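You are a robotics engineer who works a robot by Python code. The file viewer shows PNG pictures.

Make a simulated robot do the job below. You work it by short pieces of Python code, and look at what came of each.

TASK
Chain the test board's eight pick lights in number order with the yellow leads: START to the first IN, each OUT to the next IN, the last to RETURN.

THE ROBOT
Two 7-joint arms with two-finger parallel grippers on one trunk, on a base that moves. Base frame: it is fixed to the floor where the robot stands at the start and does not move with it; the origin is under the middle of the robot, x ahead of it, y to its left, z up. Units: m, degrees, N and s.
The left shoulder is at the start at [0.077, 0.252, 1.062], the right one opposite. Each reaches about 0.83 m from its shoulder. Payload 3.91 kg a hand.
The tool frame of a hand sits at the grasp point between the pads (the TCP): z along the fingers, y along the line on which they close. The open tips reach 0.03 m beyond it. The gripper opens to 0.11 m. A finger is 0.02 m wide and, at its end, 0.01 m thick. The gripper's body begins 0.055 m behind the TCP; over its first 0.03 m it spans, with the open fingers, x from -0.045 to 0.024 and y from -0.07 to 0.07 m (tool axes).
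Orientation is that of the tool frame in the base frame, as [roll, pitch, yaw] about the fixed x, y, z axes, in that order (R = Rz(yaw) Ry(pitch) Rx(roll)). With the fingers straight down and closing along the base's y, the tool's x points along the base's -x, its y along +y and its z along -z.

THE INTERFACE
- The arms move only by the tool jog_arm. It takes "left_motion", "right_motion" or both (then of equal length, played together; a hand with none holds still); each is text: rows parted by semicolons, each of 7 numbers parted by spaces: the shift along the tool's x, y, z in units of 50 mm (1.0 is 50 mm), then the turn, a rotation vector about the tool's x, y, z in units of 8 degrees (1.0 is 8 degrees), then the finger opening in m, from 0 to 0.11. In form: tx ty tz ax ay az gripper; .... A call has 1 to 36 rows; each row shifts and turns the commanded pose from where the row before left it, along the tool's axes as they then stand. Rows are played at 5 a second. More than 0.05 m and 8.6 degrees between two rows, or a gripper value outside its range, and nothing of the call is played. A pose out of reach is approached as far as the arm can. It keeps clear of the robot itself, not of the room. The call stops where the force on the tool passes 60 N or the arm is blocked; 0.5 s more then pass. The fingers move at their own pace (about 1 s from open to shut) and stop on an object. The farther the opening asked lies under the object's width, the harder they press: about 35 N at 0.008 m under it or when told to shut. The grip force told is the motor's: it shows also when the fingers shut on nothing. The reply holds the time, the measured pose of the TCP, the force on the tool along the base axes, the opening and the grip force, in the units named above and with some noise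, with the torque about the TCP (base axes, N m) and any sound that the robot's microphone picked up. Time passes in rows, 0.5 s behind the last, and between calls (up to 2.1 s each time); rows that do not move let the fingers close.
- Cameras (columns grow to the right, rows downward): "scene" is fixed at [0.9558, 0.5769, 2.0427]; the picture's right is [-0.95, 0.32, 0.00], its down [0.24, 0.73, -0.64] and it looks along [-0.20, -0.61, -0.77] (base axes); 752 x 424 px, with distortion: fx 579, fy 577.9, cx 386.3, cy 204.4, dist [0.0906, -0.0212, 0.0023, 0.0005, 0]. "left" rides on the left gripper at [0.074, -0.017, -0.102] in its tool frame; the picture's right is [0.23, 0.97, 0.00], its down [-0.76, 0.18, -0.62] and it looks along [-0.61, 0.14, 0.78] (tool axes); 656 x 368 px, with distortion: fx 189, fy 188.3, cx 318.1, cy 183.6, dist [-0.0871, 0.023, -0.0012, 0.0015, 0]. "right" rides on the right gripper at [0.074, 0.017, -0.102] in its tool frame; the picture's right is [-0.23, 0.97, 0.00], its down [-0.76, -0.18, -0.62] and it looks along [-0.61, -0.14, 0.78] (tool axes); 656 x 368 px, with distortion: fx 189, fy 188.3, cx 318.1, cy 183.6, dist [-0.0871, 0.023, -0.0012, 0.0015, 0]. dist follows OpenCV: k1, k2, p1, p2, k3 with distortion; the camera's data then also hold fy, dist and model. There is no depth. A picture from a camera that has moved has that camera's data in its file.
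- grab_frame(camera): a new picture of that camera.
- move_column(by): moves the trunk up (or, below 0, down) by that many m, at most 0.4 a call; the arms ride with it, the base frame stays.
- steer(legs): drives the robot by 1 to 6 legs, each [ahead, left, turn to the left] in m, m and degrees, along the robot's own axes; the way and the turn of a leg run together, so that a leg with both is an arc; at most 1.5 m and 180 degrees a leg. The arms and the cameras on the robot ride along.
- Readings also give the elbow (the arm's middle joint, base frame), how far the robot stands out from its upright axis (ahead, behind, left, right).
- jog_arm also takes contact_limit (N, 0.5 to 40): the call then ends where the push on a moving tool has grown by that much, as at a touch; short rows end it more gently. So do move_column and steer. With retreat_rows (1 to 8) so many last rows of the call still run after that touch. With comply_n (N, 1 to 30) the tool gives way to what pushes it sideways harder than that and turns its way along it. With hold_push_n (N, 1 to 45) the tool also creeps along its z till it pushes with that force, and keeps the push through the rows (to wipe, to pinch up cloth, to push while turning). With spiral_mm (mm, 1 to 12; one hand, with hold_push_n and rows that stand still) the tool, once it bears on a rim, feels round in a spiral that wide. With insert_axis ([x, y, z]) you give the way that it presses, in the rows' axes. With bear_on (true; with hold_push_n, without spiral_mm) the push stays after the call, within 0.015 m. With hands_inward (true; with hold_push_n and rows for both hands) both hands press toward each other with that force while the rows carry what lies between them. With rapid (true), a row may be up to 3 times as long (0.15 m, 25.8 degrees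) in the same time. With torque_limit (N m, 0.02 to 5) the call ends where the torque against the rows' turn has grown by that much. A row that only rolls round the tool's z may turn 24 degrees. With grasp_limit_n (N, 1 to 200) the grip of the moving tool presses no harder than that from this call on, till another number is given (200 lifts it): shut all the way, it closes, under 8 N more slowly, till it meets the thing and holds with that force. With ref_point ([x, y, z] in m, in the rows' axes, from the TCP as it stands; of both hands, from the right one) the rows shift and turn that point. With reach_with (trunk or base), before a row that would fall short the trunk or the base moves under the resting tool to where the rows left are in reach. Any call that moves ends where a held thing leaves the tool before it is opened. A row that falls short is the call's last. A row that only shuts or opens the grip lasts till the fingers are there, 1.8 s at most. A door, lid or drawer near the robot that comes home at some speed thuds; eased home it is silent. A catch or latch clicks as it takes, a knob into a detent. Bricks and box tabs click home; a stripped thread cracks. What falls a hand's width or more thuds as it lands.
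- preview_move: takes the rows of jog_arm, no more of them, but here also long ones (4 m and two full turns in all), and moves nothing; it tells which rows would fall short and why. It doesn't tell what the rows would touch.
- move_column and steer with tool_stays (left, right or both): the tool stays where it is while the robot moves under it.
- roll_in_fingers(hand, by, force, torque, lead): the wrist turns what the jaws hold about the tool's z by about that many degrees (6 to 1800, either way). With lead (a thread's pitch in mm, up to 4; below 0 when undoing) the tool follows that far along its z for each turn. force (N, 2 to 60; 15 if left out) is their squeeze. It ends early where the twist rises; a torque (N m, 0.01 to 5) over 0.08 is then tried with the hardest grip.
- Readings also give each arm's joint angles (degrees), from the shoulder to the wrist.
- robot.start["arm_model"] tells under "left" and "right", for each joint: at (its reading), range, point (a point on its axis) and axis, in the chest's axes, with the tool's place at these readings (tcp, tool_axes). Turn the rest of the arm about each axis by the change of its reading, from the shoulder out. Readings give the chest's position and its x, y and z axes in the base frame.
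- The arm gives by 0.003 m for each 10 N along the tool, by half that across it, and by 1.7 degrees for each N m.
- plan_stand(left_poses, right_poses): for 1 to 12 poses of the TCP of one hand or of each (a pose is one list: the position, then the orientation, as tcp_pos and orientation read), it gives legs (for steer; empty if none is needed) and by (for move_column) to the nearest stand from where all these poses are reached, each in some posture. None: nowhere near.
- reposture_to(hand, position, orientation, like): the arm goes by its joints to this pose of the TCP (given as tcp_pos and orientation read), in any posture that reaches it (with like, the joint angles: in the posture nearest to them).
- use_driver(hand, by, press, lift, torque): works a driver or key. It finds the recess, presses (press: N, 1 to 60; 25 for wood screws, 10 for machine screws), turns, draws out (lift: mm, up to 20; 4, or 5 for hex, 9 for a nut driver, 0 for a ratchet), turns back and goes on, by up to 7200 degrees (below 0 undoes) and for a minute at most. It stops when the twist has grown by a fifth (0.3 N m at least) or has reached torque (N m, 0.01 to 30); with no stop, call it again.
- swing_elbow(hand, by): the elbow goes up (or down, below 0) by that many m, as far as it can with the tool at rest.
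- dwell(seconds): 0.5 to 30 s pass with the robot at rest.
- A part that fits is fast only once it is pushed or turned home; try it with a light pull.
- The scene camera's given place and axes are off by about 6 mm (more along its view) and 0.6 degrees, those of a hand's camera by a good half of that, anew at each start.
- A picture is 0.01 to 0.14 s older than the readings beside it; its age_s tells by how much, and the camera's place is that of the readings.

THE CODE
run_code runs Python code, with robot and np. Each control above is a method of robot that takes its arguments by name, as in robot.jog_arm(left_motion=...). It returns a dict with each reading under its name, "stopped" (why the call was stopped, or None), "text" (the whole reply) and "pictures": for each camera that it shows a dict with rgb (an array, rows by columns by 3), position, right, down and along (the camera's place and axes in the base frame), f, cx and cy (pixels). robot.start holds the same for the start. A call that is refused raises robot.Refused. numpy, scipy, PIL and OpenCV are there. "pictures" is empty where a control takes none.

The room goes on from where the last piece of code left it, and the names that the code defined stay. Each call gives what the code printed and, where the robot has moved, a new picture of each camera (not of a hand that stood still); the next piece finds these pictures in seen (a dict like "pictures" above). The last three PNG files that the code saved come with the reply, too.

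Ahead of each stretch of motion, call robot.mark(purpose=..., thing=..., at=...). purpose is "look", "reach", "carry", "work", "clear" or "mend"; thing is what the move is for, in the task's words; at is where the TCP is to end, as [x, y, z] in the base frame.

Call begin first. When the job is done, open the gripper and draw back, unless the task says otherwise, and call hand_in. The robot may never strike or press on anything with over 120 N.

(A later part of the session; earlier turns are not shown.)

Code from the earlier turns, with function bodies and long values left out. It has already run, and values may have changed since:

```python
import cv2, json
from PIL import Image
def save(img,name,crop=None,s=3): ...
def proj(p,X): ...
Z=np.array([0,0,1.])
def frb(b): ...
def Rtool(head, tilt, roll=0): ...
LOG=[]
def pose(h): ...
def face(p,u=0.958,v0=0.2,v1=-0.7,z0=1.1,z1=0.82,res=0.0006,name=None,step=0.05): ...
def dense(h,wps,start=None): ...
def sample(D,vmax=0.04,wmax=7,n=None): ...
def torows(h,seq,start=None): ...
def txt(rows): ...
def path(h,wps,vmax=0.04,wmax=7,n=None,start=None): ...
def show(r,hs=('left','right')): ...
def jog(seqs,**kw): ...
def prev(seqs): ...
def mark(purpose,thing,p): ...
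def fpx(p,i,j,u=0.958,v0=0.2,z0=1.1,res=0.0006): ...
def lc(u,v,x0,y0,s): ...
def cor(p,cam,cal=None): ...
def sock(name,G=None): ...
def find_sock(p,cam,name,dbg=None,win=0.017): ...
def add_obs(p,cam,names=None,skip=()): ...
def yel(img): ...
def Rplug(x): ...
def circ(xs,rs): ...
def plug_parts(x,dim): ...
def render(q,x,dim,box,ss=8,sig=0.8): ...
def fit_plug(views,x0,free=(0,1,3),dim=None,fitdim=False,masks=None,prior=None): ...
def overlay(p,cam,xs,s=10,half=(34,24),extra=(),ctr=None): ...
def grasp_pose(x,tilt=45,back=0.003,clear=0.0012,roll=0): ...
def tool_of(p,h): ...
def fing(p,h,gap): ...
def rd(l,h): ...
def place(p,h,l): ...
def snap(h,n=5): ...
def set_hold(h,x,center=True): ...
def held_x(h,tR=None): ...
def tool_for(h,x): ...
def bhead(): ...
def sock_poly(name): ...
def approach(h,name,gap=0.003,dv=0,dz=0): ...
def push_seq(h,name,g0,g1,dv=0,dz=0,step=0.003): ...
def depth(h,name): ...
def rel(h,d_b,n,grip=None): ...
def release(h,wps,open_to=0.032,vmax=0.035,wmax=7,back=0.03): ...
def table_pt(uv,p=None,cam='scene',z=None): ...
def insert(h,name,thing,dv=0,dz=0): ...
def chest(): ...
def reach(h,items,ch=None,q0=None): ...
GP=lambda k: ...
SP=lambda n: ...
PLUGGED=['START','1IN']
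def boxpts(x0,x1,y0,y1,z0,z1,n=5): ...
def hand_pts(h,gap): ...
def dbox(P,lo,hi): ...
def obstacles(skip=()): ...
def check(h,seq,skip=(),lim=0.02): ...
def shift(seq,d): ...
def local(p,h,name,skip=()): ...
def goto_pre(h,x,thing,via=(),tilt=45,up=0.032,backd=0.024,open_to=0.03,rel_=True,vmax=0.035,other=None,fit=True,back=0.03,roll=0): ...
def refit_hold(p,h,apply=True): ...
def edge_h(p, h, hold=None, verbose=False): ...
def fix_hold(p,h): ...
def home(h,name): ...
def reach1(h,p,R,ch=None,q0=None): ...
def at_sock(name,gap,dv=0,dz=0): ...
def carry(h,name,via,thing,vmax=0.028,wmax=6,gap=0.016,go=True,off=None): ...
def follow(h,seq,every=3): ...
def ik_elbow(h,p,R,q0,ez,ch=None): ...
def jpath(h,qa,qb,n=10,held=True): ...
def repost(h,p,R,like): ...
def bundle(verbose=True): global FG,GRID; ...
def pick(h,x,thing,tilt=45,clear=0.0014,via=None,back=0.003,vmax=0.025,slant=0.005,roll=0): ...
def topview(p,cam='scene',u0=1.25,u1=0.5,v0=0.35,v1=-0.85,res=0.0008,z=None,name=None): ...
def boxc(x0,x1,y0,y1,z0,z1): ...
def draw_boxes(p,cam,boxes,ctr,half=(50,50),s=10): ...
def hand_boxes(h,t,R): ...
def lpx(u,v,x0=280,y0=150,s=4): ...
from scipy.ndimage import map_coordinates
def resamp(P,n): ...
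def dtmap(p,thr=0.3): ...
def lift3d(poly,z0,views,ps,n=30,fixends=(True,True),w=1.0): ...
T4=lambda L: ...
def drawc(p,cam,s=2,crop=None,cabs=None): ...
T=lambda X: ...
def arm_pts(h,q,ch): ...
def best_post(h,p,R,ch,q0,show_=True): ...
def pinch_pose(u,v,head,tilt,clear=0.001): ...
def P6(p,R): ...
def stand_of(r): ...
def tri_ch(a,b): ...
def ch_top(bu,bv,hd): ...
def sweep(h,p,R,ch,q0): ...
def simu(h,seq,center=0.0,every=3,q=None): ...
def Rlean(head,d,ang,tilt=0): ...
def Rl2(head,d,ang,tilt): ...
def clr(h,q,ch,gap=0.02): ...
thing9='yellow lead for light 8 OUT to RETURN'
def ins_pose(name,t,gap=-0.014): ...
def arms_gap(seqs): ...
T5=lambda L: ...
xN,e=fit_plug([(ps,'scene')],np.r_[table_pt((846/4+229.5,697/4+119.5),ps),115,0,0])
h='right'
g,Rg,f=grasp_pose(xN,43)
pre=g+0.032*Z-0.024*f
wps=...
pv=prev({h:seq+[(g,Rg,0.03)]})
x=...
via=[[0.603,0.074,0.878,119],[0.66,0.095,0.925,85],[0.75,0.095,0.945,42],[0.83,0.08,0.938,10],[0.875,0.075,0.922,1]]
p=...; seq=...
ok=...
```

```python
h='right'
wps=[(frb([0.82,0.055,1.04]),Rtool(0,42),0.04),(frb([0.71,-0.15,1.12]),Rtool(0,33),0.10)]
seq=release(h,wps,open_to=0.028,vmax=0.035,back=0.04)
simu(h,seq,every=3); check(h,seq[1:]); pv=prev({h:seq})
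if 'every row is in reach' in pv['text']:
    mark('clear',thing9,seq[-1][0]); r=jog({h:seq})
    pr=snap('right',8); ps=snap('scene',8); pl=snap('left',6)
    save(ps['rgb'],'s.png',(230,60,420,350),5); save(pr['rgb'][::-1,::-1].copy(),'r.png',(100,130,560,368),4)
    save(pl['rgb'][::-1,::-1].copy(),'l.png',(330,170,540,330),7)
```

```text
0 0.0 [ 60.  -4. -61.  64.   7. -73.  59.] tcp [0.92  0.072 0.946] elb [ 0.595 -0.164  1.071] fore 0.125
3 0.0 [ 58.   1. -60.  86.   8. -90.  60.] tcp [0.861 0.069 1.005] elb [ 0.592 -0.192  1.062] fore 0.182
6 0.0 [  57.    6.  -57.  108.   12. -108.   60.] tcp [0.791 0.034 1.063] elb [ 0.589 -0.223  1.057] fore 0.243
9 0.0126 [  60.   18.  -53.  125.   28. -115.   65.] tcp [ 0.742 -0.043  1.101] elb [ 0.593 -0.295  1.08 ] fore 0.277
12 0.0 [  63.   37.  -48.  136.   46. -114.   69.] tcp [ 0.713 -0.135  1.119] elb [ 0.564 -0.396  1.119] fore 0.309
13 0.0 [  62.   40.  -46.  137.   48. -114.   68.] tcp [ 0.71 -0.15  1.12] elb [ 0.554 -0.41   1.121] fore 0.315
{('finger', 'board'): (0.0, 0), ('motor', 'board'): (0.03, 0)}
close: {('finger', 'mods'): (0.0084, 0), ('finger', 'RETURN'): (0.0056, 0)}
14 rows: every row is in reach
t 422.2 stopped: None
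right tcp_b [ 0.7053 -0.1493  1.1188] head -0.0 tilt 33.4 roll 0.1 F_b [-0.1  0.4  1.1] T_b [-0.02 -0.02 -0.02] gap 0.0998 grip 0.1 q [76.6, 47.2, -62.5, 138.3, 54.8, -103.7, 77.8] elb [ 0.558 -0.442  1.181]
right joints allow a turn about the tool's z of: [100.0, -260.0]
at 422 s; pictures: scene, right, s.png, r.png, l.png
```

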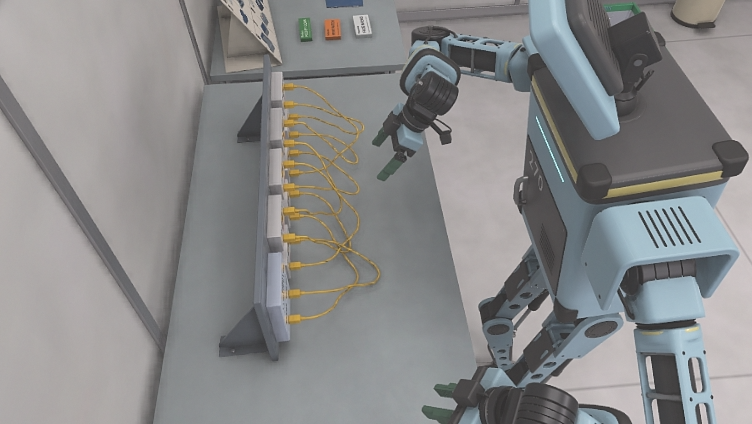

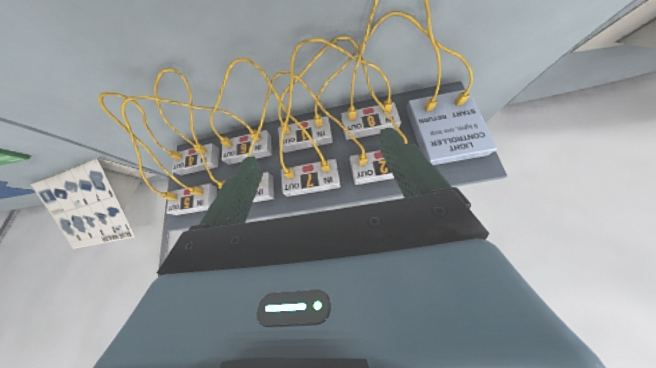

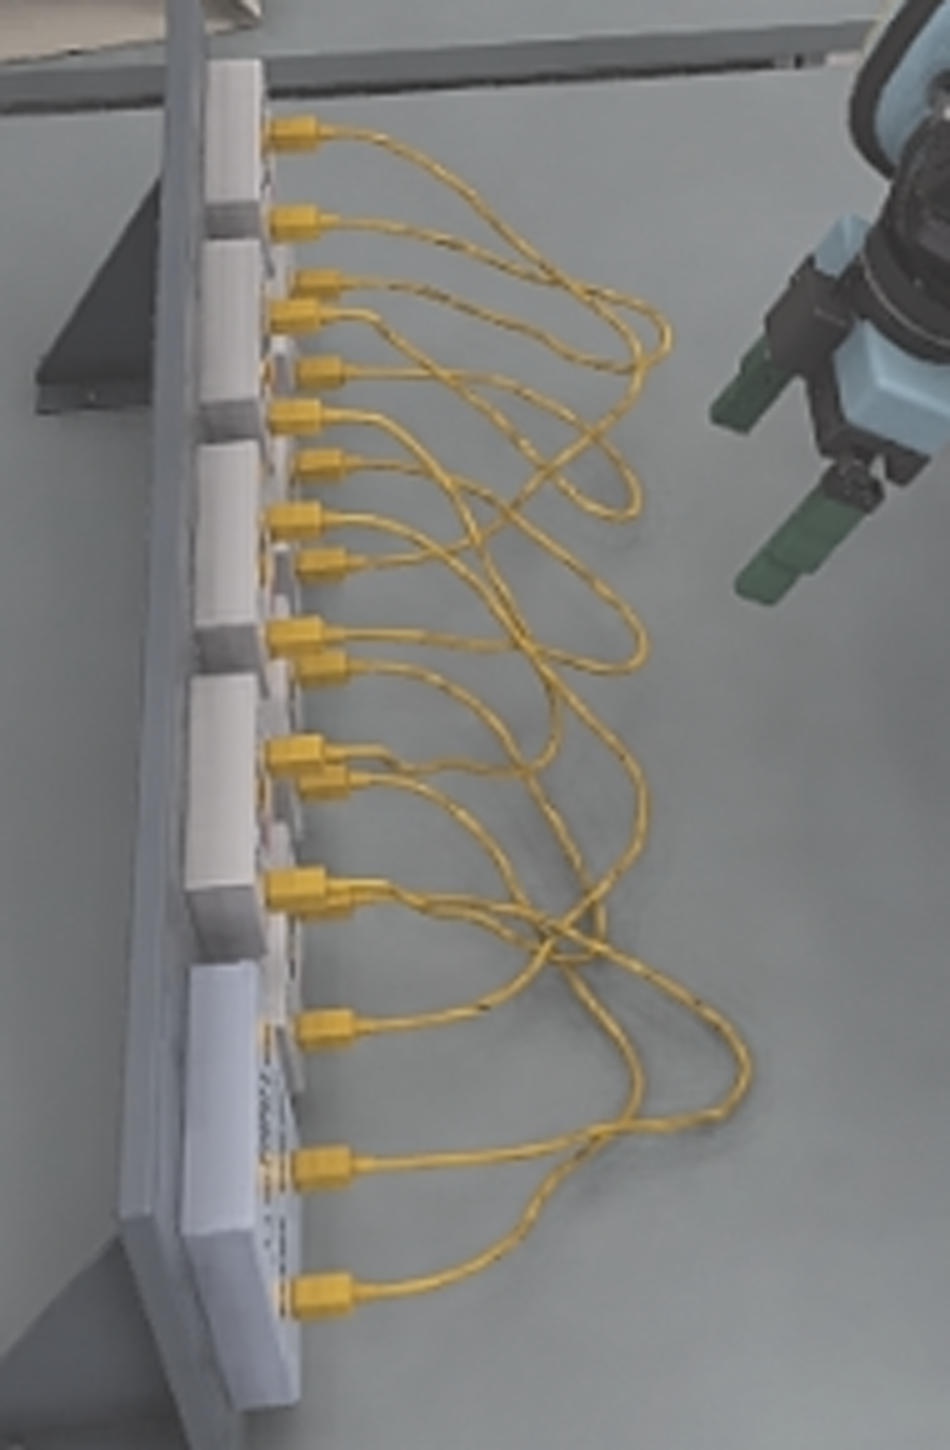

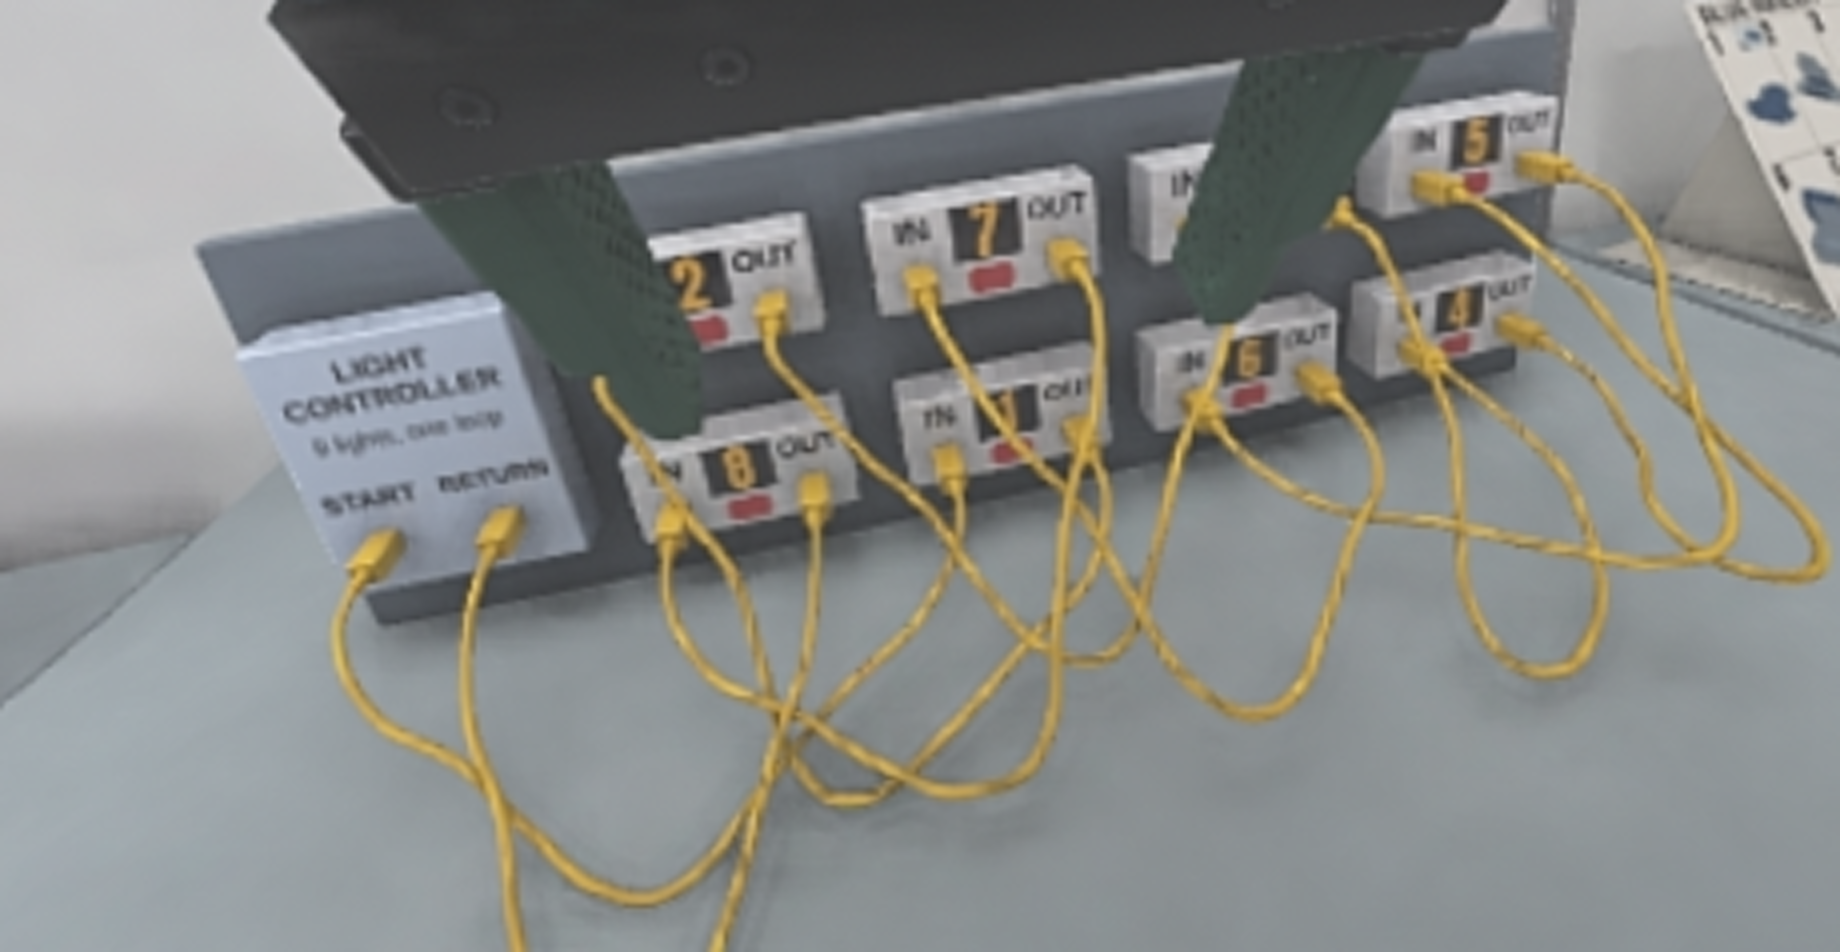

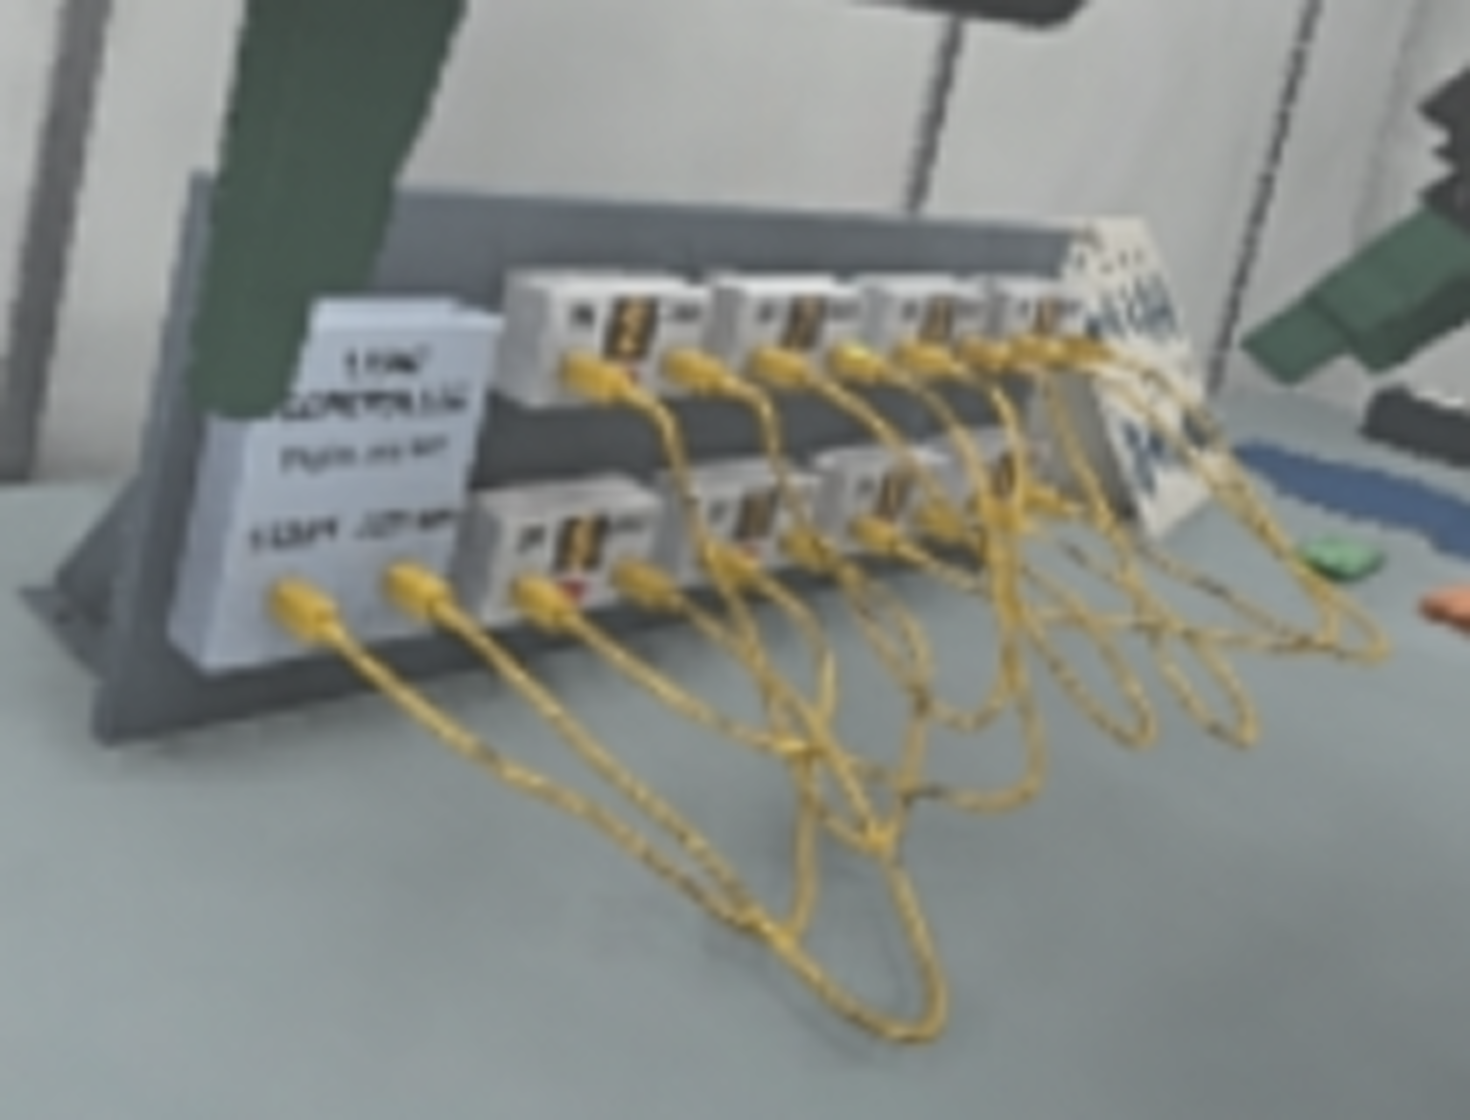

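```python
qs=cor(ps,'scene'); Y=yel(ps['rgb'])
for n in PLUGGED:
    s=sock(n); us=np.arange(-0.040,0.008,0.0005); prof=0
    for dv_ in (-0.005,-0.003,0.0,0.003):
        uv=proj(qs,frb(np.c_[s[0]+us,np.full(len(us),s[1]+dv_),np.full(len(us),s[2]+0.0063)])); prof=prof+map_coordinates(Y,[uv[:,1],uv[:,0]],order=1)/4
    m=prof>0.6*prof[(us>-0.02)&(us<-0.006)].mean(); i=np.argmin(abs(us+0.012)); a=i
    while a>0 and m[a-1]: a-=1
    b=i
    while b<len(us)-1 and m[b+1]: b+=1
    print(n,'body from %.1f to %.1f mm'%(us[a]*1000,us[b]*1000),end=' | ')
a=robot.start['pictures']['scene']['rgb']
Image.fromarray(cv2.resize(np.vstack([a,ps['rgb']]),None,fx=1.7,fy=1.7,interpolation=cv2.INTER_CUBIC)).save('cmp.png')
print(); print([ (L['t'],l) for L in LOG for l in L['text'].split('\n') if l.startswith('heard') and 'snap' not in l]); print([(L['t'],L['stopped']) for L in LOG if L.get('stopped')])
print(max(np.linalg.norm(L[k]) for L in LOG for k in ('left_contact_force','right_contact_force') if k in L))
```

```text
START body from -29.0 to 0.5 mm | 1IN body from -27.5 to 7.5 mm | 1OUT body from -26.5 to 3.5 mm | 2IN body from -28.5 to 0.5 mm | 2OUT body from -28.5 to 0.5 mm | 3IN body from -28.0 to -0.5 mm | 4IN body from -27.0 to 0.5 mm | 3OUT body from -34.0 to 0.0 mm | 4OUT body from -26.0 to 1.5 mm | 5IN body from -27.0 to 0.5 mm | 6IN body from -27.5 to 1.0 mm | 5OUT body from -27.0 to 1.0 mm | 6OUT body from -27.0 to 1.5 mm | 7IN body from -27.0 to 0.5 mm | 8IN body from -28.5 to 0.5 mm | 7OUT body from -27.5 to 1.0 mm | 8OUT body from -40.0 to 7.5 mm | RETURN body from -28.0 to 0.5 mm | 
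[]
[]
20.2842303280159
at 422 s; pictures: cmp.png
```

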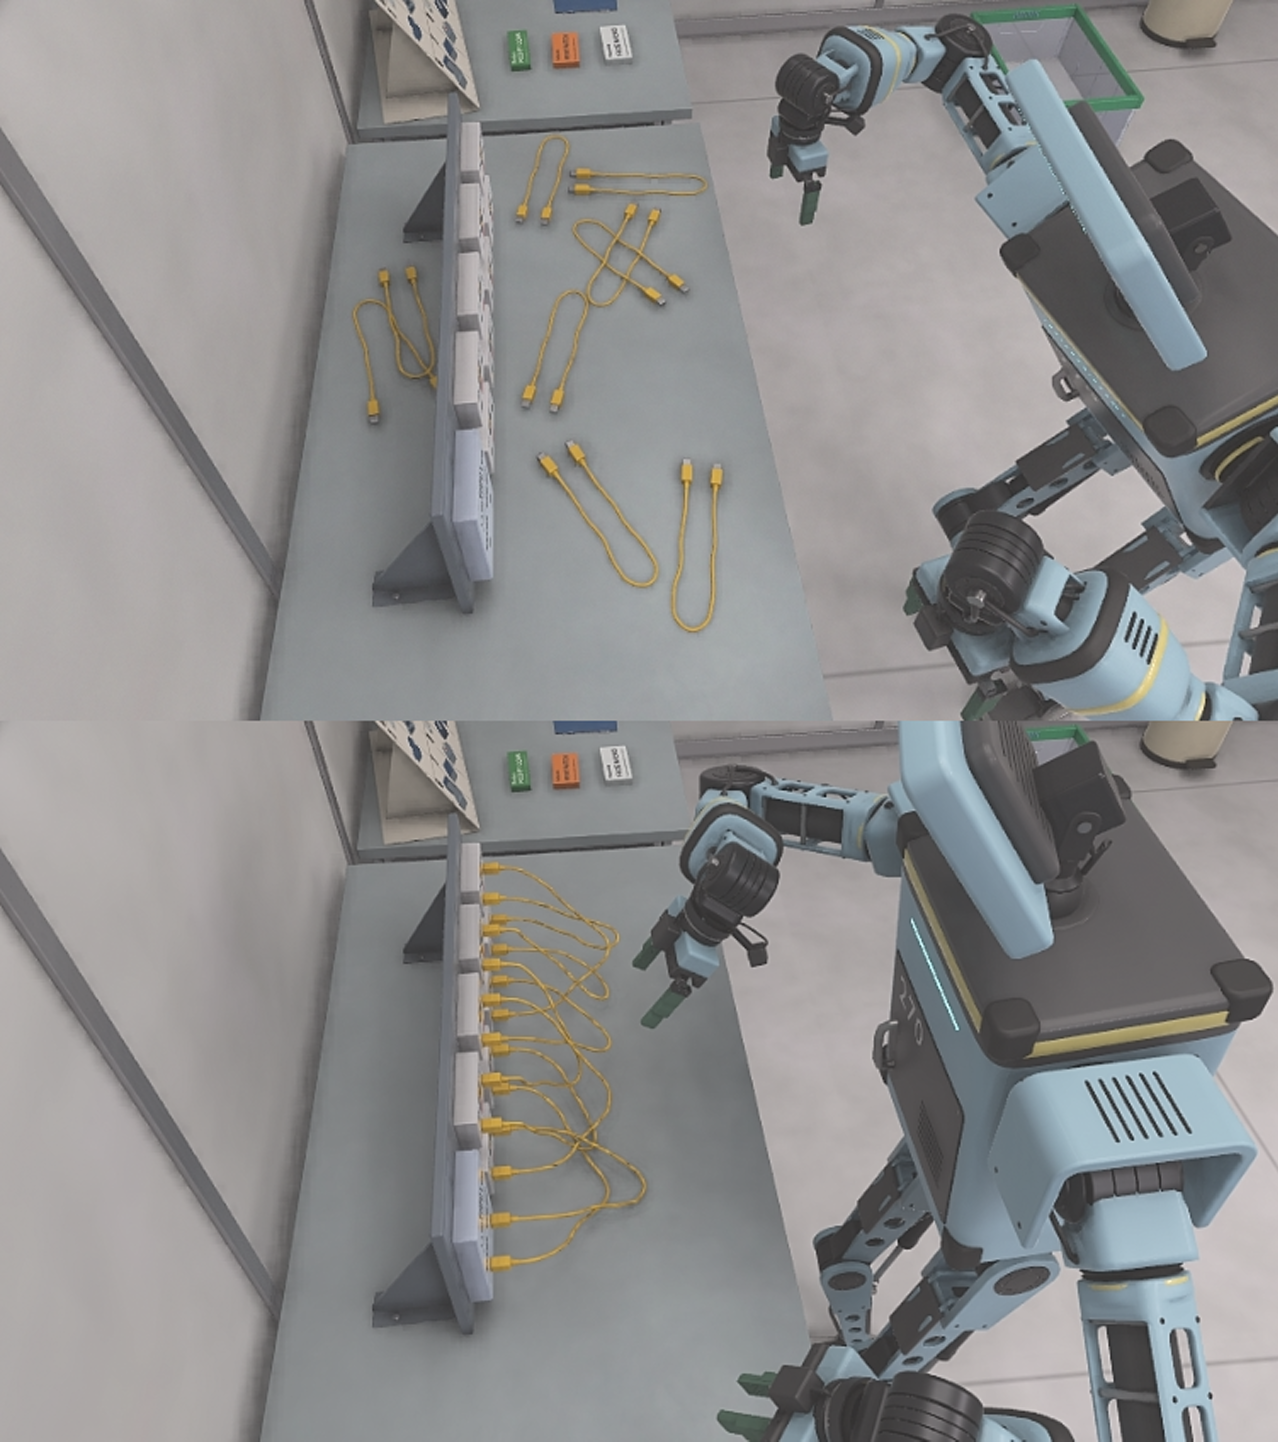

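Request:
hand_in()

```text
Handed in.
```

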